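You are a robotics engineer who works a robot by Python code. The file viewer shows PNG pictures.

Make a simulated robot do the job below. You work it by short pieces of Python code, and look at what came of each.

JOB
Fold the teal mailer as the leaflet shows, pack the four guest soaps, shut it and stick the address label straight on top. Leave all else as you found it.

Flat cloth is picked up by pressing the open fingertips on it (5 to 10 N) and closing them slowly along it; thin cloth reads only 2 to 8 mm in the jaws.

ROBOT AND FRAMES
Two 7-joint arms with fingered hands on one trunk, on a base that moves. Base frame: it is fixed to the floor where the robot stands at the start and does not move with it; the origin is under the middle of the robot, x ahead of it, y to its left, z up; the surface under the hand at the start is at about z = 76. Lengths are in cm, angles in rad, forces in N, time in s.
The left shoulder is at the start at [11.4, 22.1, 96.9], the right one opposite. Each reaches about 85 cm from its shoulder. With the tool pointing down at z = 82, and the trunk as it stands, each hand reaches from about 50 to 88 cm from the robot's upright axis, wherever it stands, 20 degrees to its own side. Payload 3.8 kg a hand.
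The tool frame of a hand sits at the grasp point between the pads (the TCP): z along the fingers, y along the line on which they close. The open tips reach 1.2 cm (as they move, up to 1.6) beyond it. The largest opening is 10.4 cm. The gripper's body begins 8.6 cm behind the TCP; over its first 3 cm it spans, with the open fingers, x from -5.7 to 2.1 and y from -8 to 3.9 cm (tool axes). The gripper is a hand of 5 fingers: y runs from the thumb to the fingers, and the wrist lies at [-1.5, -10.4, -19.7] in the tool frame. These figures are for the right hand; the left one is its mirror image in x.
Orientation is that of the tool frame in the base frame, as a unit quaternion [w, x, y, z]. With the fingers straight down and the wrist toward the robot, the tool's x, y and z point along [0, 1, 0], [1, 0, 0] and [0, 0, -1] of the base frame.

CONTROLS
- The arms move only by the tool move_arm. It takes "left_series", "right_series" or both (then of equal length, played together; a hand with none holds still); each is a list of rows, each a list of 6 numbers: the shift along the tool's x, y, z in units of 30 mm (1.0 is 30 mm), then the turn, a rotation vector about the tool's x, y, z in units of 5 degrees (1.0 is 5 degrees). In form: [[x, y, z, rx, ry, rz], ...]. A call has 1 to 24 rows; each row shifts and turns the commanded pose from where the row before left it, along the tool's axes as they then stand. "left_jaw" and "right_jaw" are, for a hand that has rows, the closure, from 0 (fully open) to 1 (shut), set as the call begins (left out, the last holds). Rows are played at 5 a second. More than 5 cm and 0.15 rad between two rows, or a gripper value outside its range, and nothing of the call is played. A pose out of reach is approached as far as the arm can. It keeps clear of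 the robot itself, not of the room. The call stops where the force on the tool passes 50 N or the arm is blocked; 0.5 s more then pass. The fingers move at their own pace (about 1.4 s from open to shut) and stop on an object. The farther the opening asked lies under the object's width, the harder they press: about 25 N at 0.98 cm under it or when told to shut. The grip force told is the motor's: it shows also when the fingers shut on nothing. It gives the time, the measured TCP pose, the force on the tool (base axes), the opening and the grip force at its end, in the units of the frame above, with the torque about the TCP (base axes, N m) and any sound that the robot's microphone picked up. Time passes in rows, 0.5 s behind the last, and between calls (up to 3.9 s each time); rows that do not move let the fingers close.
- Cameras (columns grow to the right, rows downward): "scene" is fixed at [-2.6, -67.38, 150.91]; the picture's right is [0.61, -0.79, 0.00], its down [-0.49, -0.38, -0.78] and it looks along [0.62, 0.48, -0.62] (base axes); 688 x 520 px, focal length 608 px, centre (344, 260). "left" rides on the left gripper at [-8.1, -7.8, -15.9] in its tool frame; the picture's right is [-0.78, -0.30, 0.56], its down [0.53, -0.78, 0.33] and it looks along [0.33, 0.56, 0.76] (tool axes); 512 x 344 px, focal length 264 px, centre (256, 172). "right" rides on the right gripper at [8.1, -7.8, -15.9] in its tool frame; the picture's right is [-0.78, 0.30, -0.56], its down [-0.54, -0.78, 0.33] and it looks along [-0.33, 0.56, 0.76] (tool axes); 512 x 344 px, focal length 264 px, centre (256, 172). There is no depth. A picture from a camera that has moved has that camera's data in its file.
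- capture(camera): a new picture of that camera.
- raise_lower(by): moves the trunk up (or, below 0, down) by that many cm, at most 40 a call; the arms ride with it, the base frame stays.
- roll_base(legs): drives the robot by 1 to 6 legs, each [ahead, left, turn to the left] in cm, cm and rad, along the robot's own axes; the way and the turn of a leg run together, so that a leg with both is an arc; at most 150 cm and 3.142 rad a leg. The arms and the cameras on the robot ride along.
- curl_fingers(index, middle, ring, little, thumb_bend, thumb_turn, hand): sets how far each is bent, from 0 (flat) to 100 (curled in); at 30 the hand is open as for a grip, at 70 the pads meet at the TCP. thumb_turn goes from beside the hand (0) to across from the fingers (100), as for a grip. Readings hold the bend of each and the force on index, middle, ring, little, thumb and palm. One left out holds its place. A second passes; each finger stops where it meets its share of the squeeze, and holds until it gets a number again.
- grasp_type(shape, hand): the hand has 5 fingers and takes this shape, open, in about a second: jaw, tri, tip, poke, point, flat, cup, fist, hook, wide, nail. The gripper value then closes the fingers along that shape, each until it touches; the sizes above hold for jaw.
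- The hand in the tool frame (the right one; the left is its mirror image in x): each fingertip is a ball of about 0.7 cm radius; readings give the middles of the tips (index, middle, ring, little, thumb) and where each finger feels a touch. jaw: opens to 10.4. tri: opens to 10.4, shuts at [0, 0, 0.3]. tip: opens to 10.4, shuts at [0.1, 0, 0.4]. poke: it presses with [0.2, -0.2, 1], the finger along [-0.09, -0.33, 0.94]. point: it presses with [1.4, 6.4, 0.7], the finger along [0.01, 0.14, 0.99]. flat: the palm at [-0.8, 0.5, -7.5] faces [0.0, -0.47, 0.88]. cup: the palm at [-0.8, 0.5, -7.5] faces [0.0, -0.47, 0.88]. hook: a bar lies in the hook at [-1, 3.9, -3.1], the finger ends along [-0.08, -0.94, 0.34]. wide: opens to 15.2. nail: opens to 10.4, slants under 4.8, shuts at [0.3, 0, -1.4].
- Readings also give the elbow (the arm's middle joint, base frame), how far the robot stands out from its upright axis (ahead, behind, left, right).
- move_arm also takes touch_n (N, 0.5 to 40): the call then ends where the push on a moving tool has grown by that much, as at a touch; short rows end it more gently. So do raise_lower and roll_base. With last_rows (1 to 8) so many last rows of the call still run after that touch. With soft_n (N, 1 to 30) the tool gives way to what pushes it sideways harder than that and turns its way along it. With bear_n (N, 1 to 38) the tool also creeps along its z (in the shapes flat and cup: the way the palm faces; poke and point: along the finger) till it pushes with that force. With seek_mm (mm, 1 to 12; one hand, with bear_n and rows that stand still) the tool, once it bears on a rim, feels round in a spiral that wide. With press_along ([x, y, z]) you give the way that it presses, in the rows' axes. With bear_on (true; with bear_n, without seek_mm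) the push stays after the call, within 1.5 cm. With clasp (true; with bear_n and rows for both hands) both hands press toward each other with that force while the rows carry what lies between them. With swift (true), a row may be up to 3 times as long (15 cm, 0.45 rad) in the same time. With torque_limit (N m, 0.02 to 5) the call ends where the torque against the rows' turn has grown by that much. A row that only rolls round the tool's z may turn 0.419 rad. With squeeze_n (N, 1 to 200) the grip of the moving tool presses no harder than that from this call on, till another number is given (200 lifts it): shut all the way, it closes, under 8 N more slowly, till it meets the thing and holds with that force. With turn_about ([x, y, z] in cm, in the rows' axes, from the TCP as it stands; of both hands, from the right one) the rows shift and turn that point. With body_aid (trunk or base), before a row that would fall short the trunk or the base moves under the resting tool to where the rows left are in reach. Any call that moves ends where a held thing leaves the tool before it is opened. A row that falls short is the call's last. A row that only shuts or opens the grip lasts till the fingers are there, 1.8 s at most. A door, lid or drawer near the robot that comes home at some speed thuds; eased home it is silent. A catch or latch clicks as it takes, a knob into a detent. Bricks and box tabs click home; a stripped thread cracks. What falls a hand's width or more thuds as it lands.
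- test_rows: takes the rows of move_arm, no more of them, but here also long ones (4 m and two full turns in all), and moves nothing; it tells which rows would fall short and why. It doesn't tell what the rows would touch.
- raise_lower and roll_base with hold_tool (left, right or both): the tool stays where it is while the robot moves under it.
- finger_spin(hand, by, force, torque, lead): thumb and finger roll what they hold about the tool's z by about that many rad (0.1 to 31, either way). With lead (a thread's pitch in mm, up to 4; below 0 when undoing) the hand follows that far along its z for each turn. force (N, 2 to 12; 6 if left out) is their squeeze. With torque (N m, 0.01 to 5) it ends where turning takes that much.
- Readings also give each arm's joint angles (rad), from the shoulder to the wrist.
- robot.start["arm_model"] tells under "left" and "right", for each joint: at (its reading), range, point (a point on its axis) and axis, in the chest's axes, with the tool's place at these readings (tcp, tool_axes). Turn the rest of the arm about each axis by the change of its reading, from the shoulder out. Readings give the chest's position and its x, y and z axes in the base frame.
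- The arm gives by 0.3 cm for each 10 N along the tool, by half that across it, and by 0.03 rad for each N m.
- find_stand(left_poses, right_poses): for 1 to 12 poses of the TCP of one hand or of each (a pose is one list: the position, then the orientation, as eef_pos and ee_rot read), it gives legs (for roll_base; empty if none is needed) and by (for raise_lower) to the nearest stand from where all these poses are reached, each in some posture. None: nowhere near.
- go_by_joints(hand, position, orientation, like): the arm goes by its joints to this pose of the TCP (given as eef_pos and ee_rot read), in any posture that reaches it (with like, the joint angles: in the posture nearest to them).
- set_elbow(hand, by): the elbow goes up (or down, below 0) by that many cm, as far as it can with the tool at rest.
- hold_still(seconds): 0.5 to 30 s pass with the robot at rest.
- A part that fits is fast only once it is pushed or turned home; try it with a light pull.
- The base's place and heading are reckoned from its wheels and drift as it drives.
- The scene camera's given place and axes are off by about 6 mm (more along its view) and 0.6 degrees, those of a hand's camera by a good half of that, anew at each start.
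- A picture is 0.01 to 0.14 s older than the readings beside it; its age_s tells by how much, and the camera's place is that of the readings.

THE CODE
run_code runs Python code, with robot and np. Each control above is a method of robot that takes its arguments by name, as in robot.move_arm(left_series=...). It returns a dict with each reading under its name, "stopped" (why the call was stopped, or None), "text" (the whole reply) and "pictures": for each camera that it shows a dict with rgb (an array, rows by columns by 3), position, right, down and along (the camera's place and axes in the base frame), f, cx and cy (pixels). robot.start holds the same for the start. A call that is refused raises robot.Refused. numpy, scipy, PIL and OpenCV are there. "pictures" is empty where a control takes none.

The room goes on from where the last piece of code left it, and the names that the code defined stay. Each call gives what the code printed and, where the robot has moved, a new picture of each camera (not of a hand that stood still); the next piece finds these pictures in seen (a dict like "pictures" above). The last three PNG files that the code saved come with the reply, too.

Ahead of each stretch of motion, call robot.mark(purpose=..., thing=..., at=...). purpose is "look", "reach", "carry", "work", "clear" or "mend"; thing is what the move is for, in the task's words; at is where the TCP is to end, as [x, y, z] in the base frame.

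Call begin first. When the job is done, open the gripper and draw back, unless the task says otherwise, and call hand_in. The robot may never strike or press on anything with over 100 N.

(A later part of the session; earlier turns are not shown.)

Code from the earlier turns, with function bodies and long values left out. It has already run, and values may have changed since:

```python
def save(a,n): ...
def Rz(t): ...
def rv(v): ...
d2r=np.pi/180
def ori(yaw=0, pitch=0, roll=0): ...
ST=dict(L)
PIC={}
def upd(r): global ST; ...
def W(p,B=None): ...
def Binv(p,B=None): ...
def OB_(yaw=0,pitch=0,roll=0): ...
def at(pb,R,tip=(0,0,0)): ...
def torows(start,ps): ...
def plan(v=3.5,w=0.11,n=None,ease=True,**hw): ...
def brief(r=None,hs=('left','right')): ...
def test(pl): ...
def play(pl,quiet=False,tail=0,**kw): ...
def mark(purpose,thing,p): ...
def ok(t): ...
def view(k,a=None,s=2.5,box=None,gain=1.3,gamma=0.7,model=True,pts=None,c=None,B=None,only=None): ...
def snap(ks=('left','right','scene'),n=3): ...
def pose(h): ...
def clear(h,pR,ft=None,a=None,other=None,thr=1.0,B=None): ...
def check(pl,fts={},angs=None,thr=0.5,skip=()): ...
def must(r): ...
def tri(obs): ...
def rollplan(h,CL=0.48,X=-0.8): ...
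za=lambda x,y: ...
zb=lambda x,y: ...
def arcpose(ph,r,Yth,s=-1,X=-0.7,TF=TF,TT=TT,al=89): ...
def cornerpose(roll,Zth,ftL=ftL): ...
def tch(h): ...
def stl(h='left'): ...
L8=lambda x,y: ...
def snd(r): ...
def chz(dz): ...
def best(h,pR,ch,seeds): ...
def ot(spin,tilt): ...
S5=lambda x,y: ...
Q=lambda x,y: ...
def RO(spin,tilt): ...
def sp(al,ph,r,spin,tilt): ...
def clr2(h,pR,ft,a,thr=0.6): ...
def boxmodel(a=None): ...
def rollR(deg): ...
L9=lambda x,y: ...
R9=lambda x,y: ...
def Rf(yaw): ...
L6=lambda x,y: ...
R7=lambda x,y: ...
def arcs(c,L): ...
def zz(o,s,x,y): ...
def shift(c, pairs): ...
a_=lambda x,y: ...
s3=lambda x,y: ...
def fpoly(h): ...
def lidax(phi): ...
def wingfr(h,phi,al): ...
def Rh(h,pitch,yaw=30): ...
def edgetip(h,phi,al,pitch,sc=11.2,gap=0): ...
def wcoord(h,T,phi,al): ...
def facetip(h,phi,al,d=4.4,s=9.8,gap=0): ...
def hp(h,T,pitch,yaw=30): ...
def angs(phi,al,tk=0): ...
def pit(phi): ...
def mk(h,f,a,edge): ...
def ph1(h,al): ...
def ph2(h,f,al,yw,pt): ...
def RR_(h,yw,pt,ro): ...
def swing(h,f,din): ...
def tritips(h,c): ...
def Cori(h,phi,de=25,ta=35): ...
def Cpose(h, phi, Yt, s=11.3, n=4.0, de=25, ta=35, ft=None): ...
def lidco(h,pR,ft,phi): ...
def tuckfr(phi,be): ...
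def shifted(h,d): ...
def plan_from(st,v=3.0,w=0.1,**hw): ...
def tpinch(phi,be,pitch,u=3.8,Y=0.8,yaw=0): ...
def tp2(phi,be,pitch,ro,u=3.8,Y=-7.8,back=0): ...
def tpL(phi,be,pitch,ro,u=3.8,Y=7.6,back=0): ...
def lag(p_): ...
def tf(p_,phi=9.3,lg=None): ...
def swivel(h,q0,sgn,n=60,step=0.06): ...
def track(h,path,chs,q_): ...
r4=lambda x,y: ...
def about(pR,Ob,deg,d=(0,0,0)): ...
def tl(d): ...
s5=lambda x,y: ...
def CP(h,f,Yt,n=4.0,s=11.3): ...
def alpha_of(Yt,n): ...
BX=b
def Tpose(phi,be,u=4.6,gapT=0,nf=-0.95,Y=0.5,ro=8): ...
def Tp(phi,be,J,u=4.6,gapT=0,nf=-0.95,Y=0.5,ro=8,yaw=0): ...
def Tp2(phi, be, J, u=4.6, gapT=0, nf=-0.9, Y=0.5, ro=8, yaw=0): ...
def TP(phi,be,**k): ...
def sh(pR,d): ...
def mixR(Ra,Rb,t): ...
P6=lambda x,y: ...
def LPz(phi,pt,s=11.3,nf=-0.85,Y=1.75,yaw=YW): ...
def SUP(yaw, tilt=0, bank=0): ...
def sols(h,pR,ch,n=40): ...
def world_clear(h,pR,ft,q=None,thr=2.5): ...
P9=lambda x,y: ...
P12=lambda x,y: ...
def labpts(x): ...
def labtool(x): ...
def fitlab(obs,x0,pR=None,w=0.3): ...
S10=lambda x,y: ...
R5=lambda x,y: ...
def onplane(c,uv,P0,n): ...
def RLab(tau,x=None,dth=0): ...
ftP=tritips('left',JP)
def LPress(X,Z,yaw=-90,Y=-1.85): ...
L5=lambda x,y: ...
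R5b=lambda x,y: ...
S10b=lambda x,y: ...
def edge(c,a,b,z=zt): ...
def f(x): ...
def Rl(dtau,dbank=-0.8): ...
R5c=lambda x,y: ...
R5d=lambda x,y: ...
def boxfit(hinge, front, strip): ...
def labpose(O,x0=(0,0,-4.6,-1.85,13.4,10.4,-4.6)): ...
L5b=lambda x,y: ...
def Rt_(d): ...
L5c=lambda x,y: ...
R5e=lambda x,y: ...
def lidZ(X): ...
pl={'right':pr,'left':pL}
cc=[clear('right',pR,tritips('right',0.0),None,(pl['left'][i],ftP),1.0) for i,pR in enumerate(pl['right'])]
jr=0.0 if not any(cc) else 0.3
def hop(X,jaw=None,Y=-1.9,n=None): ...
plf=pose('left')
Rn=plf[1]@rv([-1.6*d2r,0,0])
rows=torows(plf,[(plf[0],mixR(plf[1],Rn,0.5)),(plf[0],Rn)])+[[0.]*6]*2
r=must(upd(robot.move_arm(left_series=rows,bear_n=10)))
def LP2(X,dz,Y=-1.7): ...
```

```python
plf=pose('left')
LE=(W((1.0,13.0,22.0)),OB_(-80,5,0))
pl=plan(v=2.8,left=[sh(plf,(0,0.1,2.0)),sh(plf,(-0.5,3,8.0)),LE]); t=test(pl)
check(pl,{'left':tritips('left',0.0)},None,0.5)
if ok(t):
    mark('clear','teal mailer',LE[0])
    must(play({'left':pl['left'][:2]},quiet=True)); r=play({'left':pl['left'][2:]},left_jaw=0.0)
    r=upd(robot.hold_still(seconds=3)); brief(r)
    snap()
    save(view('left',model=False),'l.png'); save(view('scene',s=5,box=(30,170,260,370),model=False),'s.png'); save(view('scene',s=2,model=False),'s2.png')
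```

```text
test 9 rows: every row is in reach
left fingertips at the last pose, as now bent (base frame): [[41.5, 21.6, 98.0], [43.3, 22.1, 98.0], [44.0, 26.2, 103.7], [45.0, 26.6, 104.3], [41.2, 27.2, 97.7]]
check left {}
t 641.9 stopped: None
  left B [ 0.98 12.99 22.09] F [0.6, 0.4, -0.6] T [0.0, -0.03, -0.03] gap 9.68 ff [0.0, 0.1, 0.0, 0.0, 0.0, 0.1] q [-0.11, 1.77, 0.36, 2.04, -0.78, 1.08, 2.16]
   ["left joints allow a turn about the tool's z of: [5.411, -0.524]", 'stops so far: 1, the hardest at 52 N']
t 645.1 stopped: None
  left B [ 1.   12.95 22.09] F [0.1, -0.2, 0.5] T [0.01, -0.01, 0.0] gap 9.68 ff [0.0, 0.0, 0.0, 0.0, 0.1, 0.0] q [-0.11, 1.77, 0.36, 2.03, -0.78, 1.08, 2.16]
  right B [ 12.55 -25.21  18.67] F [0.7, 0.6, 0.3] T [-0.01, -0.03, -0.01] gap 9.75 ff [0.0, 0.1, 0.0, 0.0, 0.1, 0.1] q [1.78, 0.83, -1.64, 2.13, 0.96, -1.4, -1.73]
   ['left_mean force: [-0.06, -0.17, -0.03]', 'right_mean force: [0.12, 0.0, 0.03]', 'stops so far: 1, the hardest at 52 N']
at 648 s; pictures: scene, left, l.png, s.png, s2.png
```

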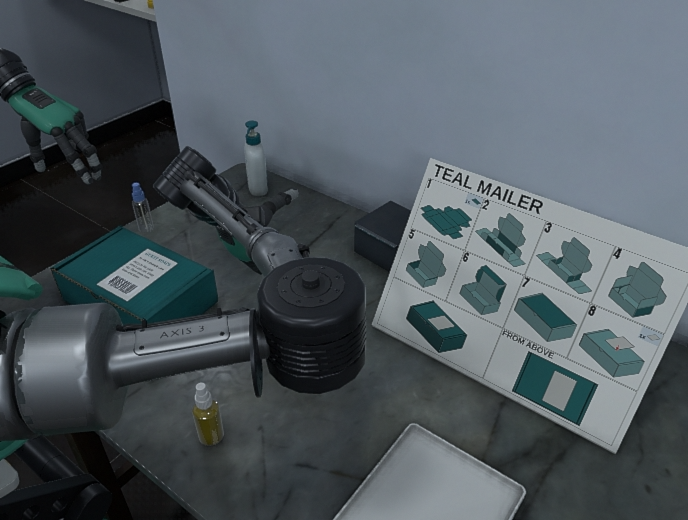

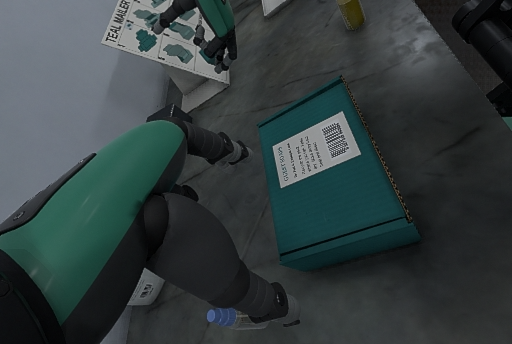

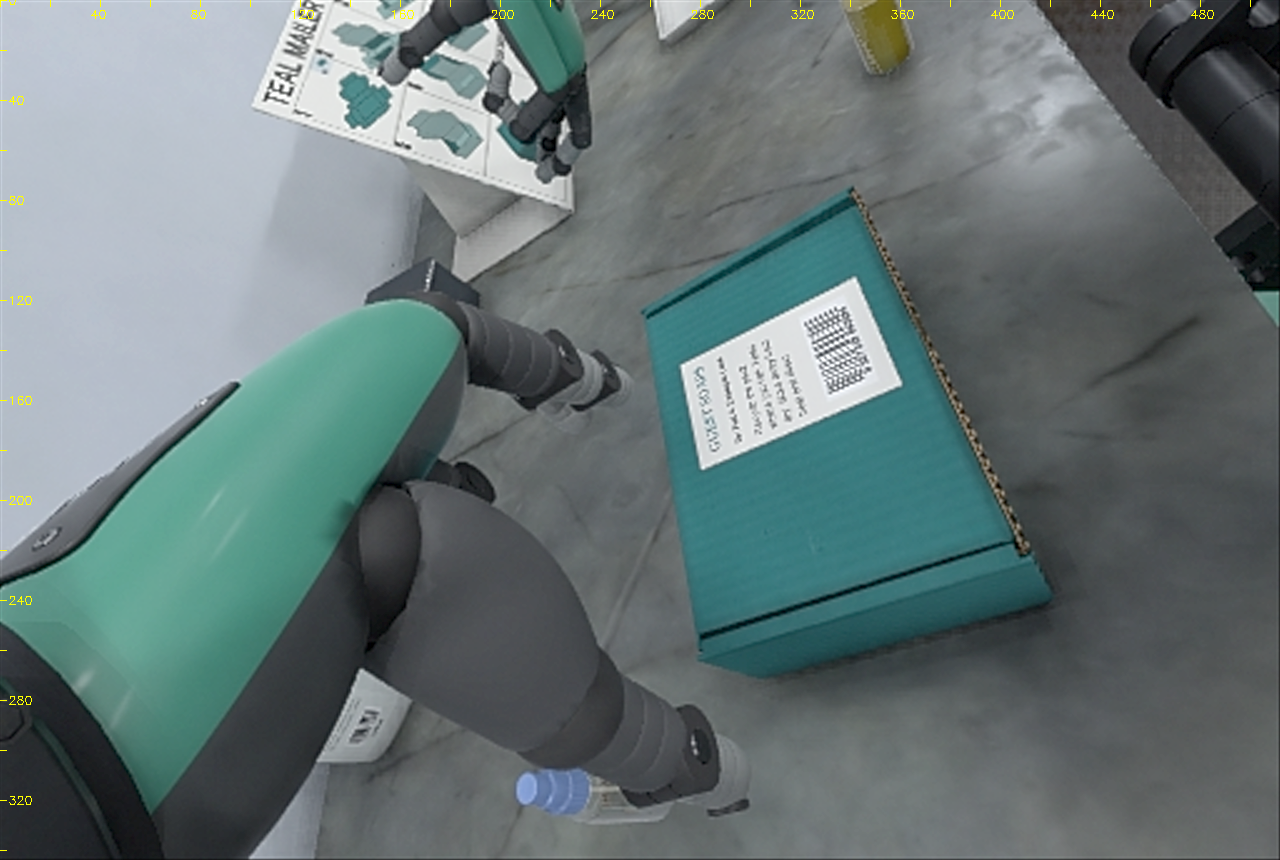

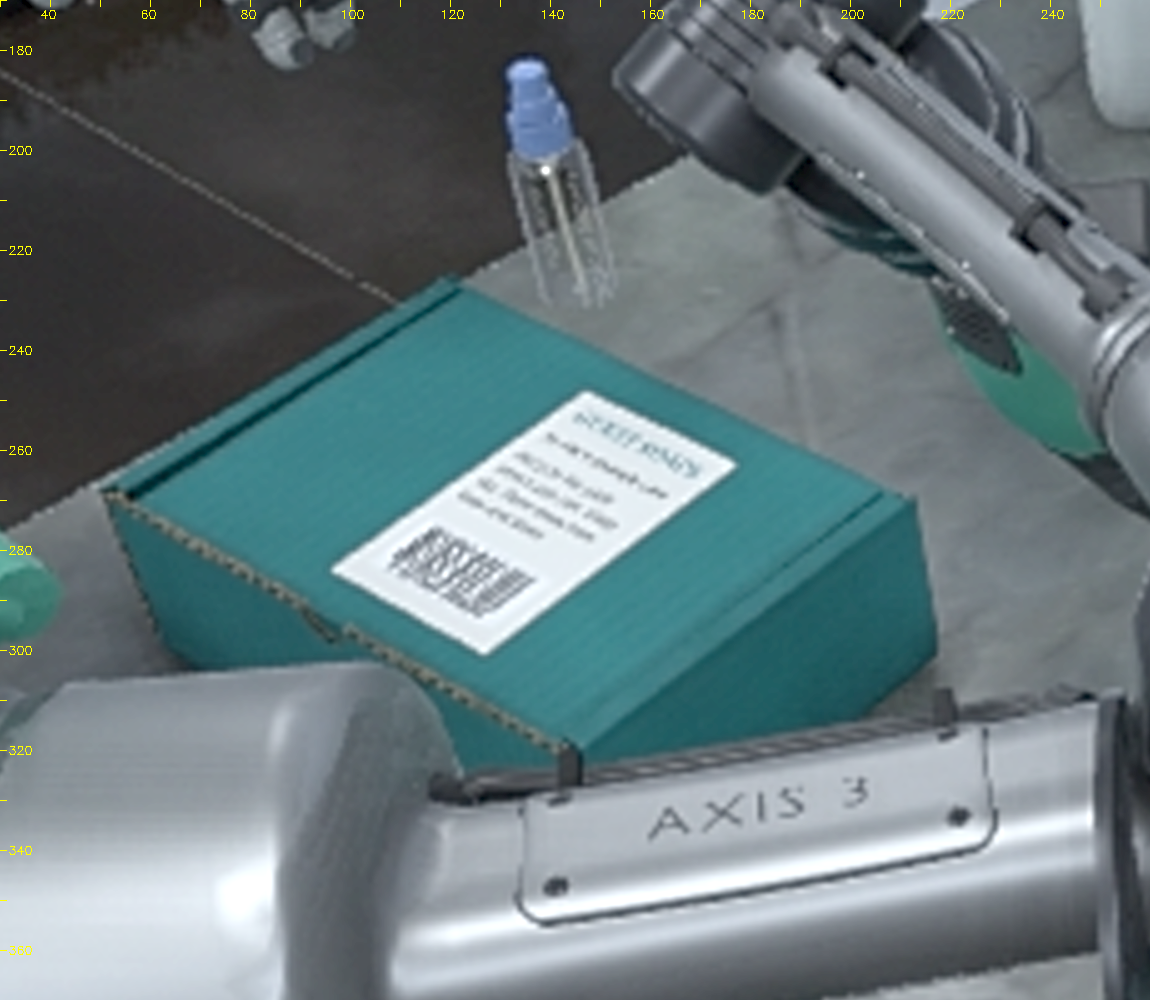

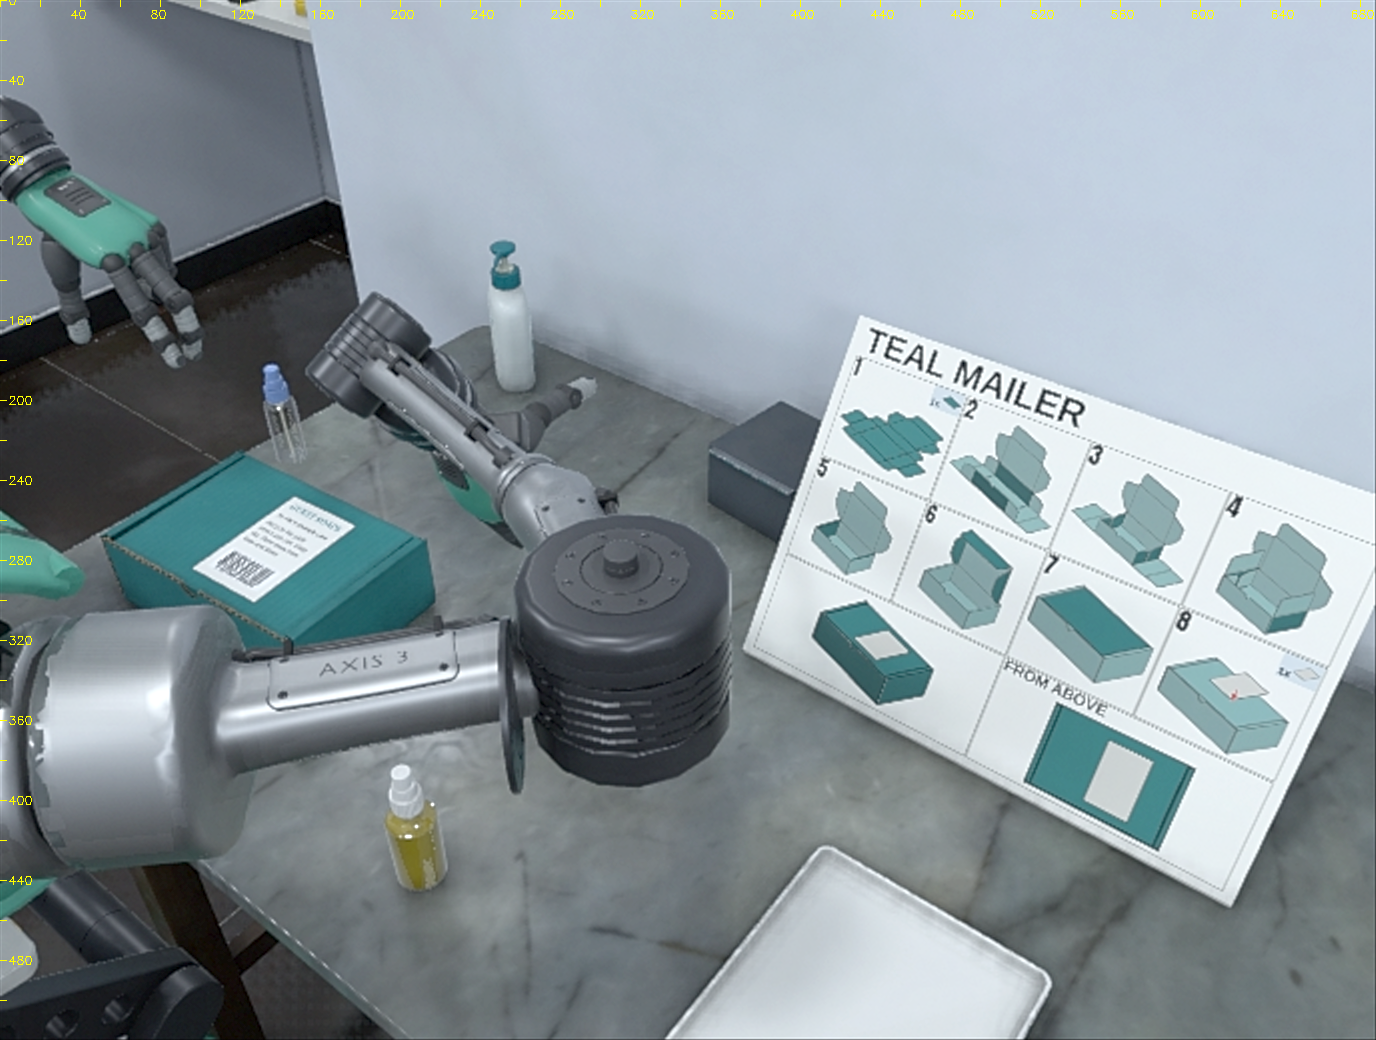

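```python
cl,cs=PIC['left'],PIC['scene']; S5=lambda x,y:(30+x/5,170+y/5)
C={k:Binv(tri([(cl,Q(*a)),(cs,S5(*b))])) for k,a,b in (('nr',(856,276),(485,657)),('nl',(902,385),(328,570)),('fr',(680,366),(740,466)),('fl',(701,470),(586,390)))}
print({k:v.round(2).tolist() for k,v in C.items()}, np.mean(list(C.values()),0).round(2))
print('label side',edge(cl,Q(902,385),Q(701,470),76.28+7.1)[2],edge(cl,Q(856,276),Q(680,366),76.28+7.1)[2],'label ends',edge(cl,Q(680,366),Q(701,470),76.28+7.3)[2],edge(cl,Q(856,276),Q(902,385),76.28+6.9)[2],'hinge',edge(cl,Q(646,322),Q(699,636))[2],'front',edge(cl,Q(856,193),Q(1026,552),76.28+7.35)[2])
a=robot.start['pictures']['scene']['rgb']; b=robot.capture(camera='scene')['pictures']['scene']['rgb']
im=np.hstack([a,b]).astype(float); im=np.clip(255*(im/255)**0.7*1.2,0,255).astype(np.uint8); save(im,'cmp.png')
```

```text
{'nr': [-5.77, -5.64, 6.97], 'nl': [-5.82, 2.18, 7.02], 'fr': [5.86, -5.49, 7.31], 'fl': [5.74, 2.27, 7.43]} [ 0.   -1.67  7.18]
label side -0.75 -0.81 label ends 0.66 0.12 hinge 0.46 front 0.27
at 650 s; pictures: cmp.png
```

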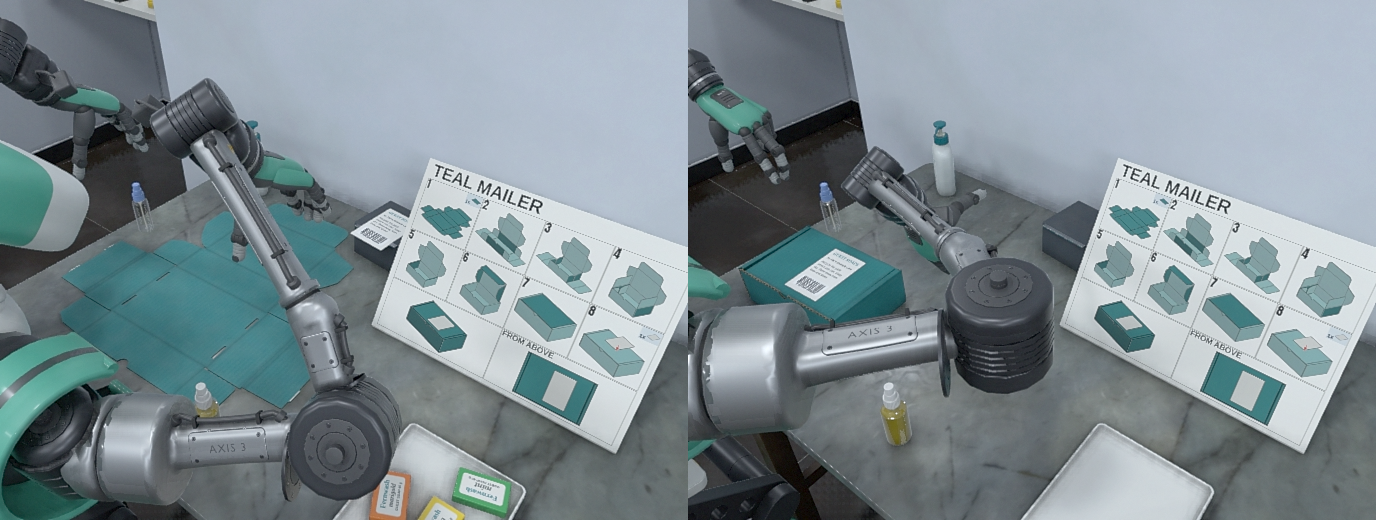

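Request:
hand_in()

```text
Handed in.
```

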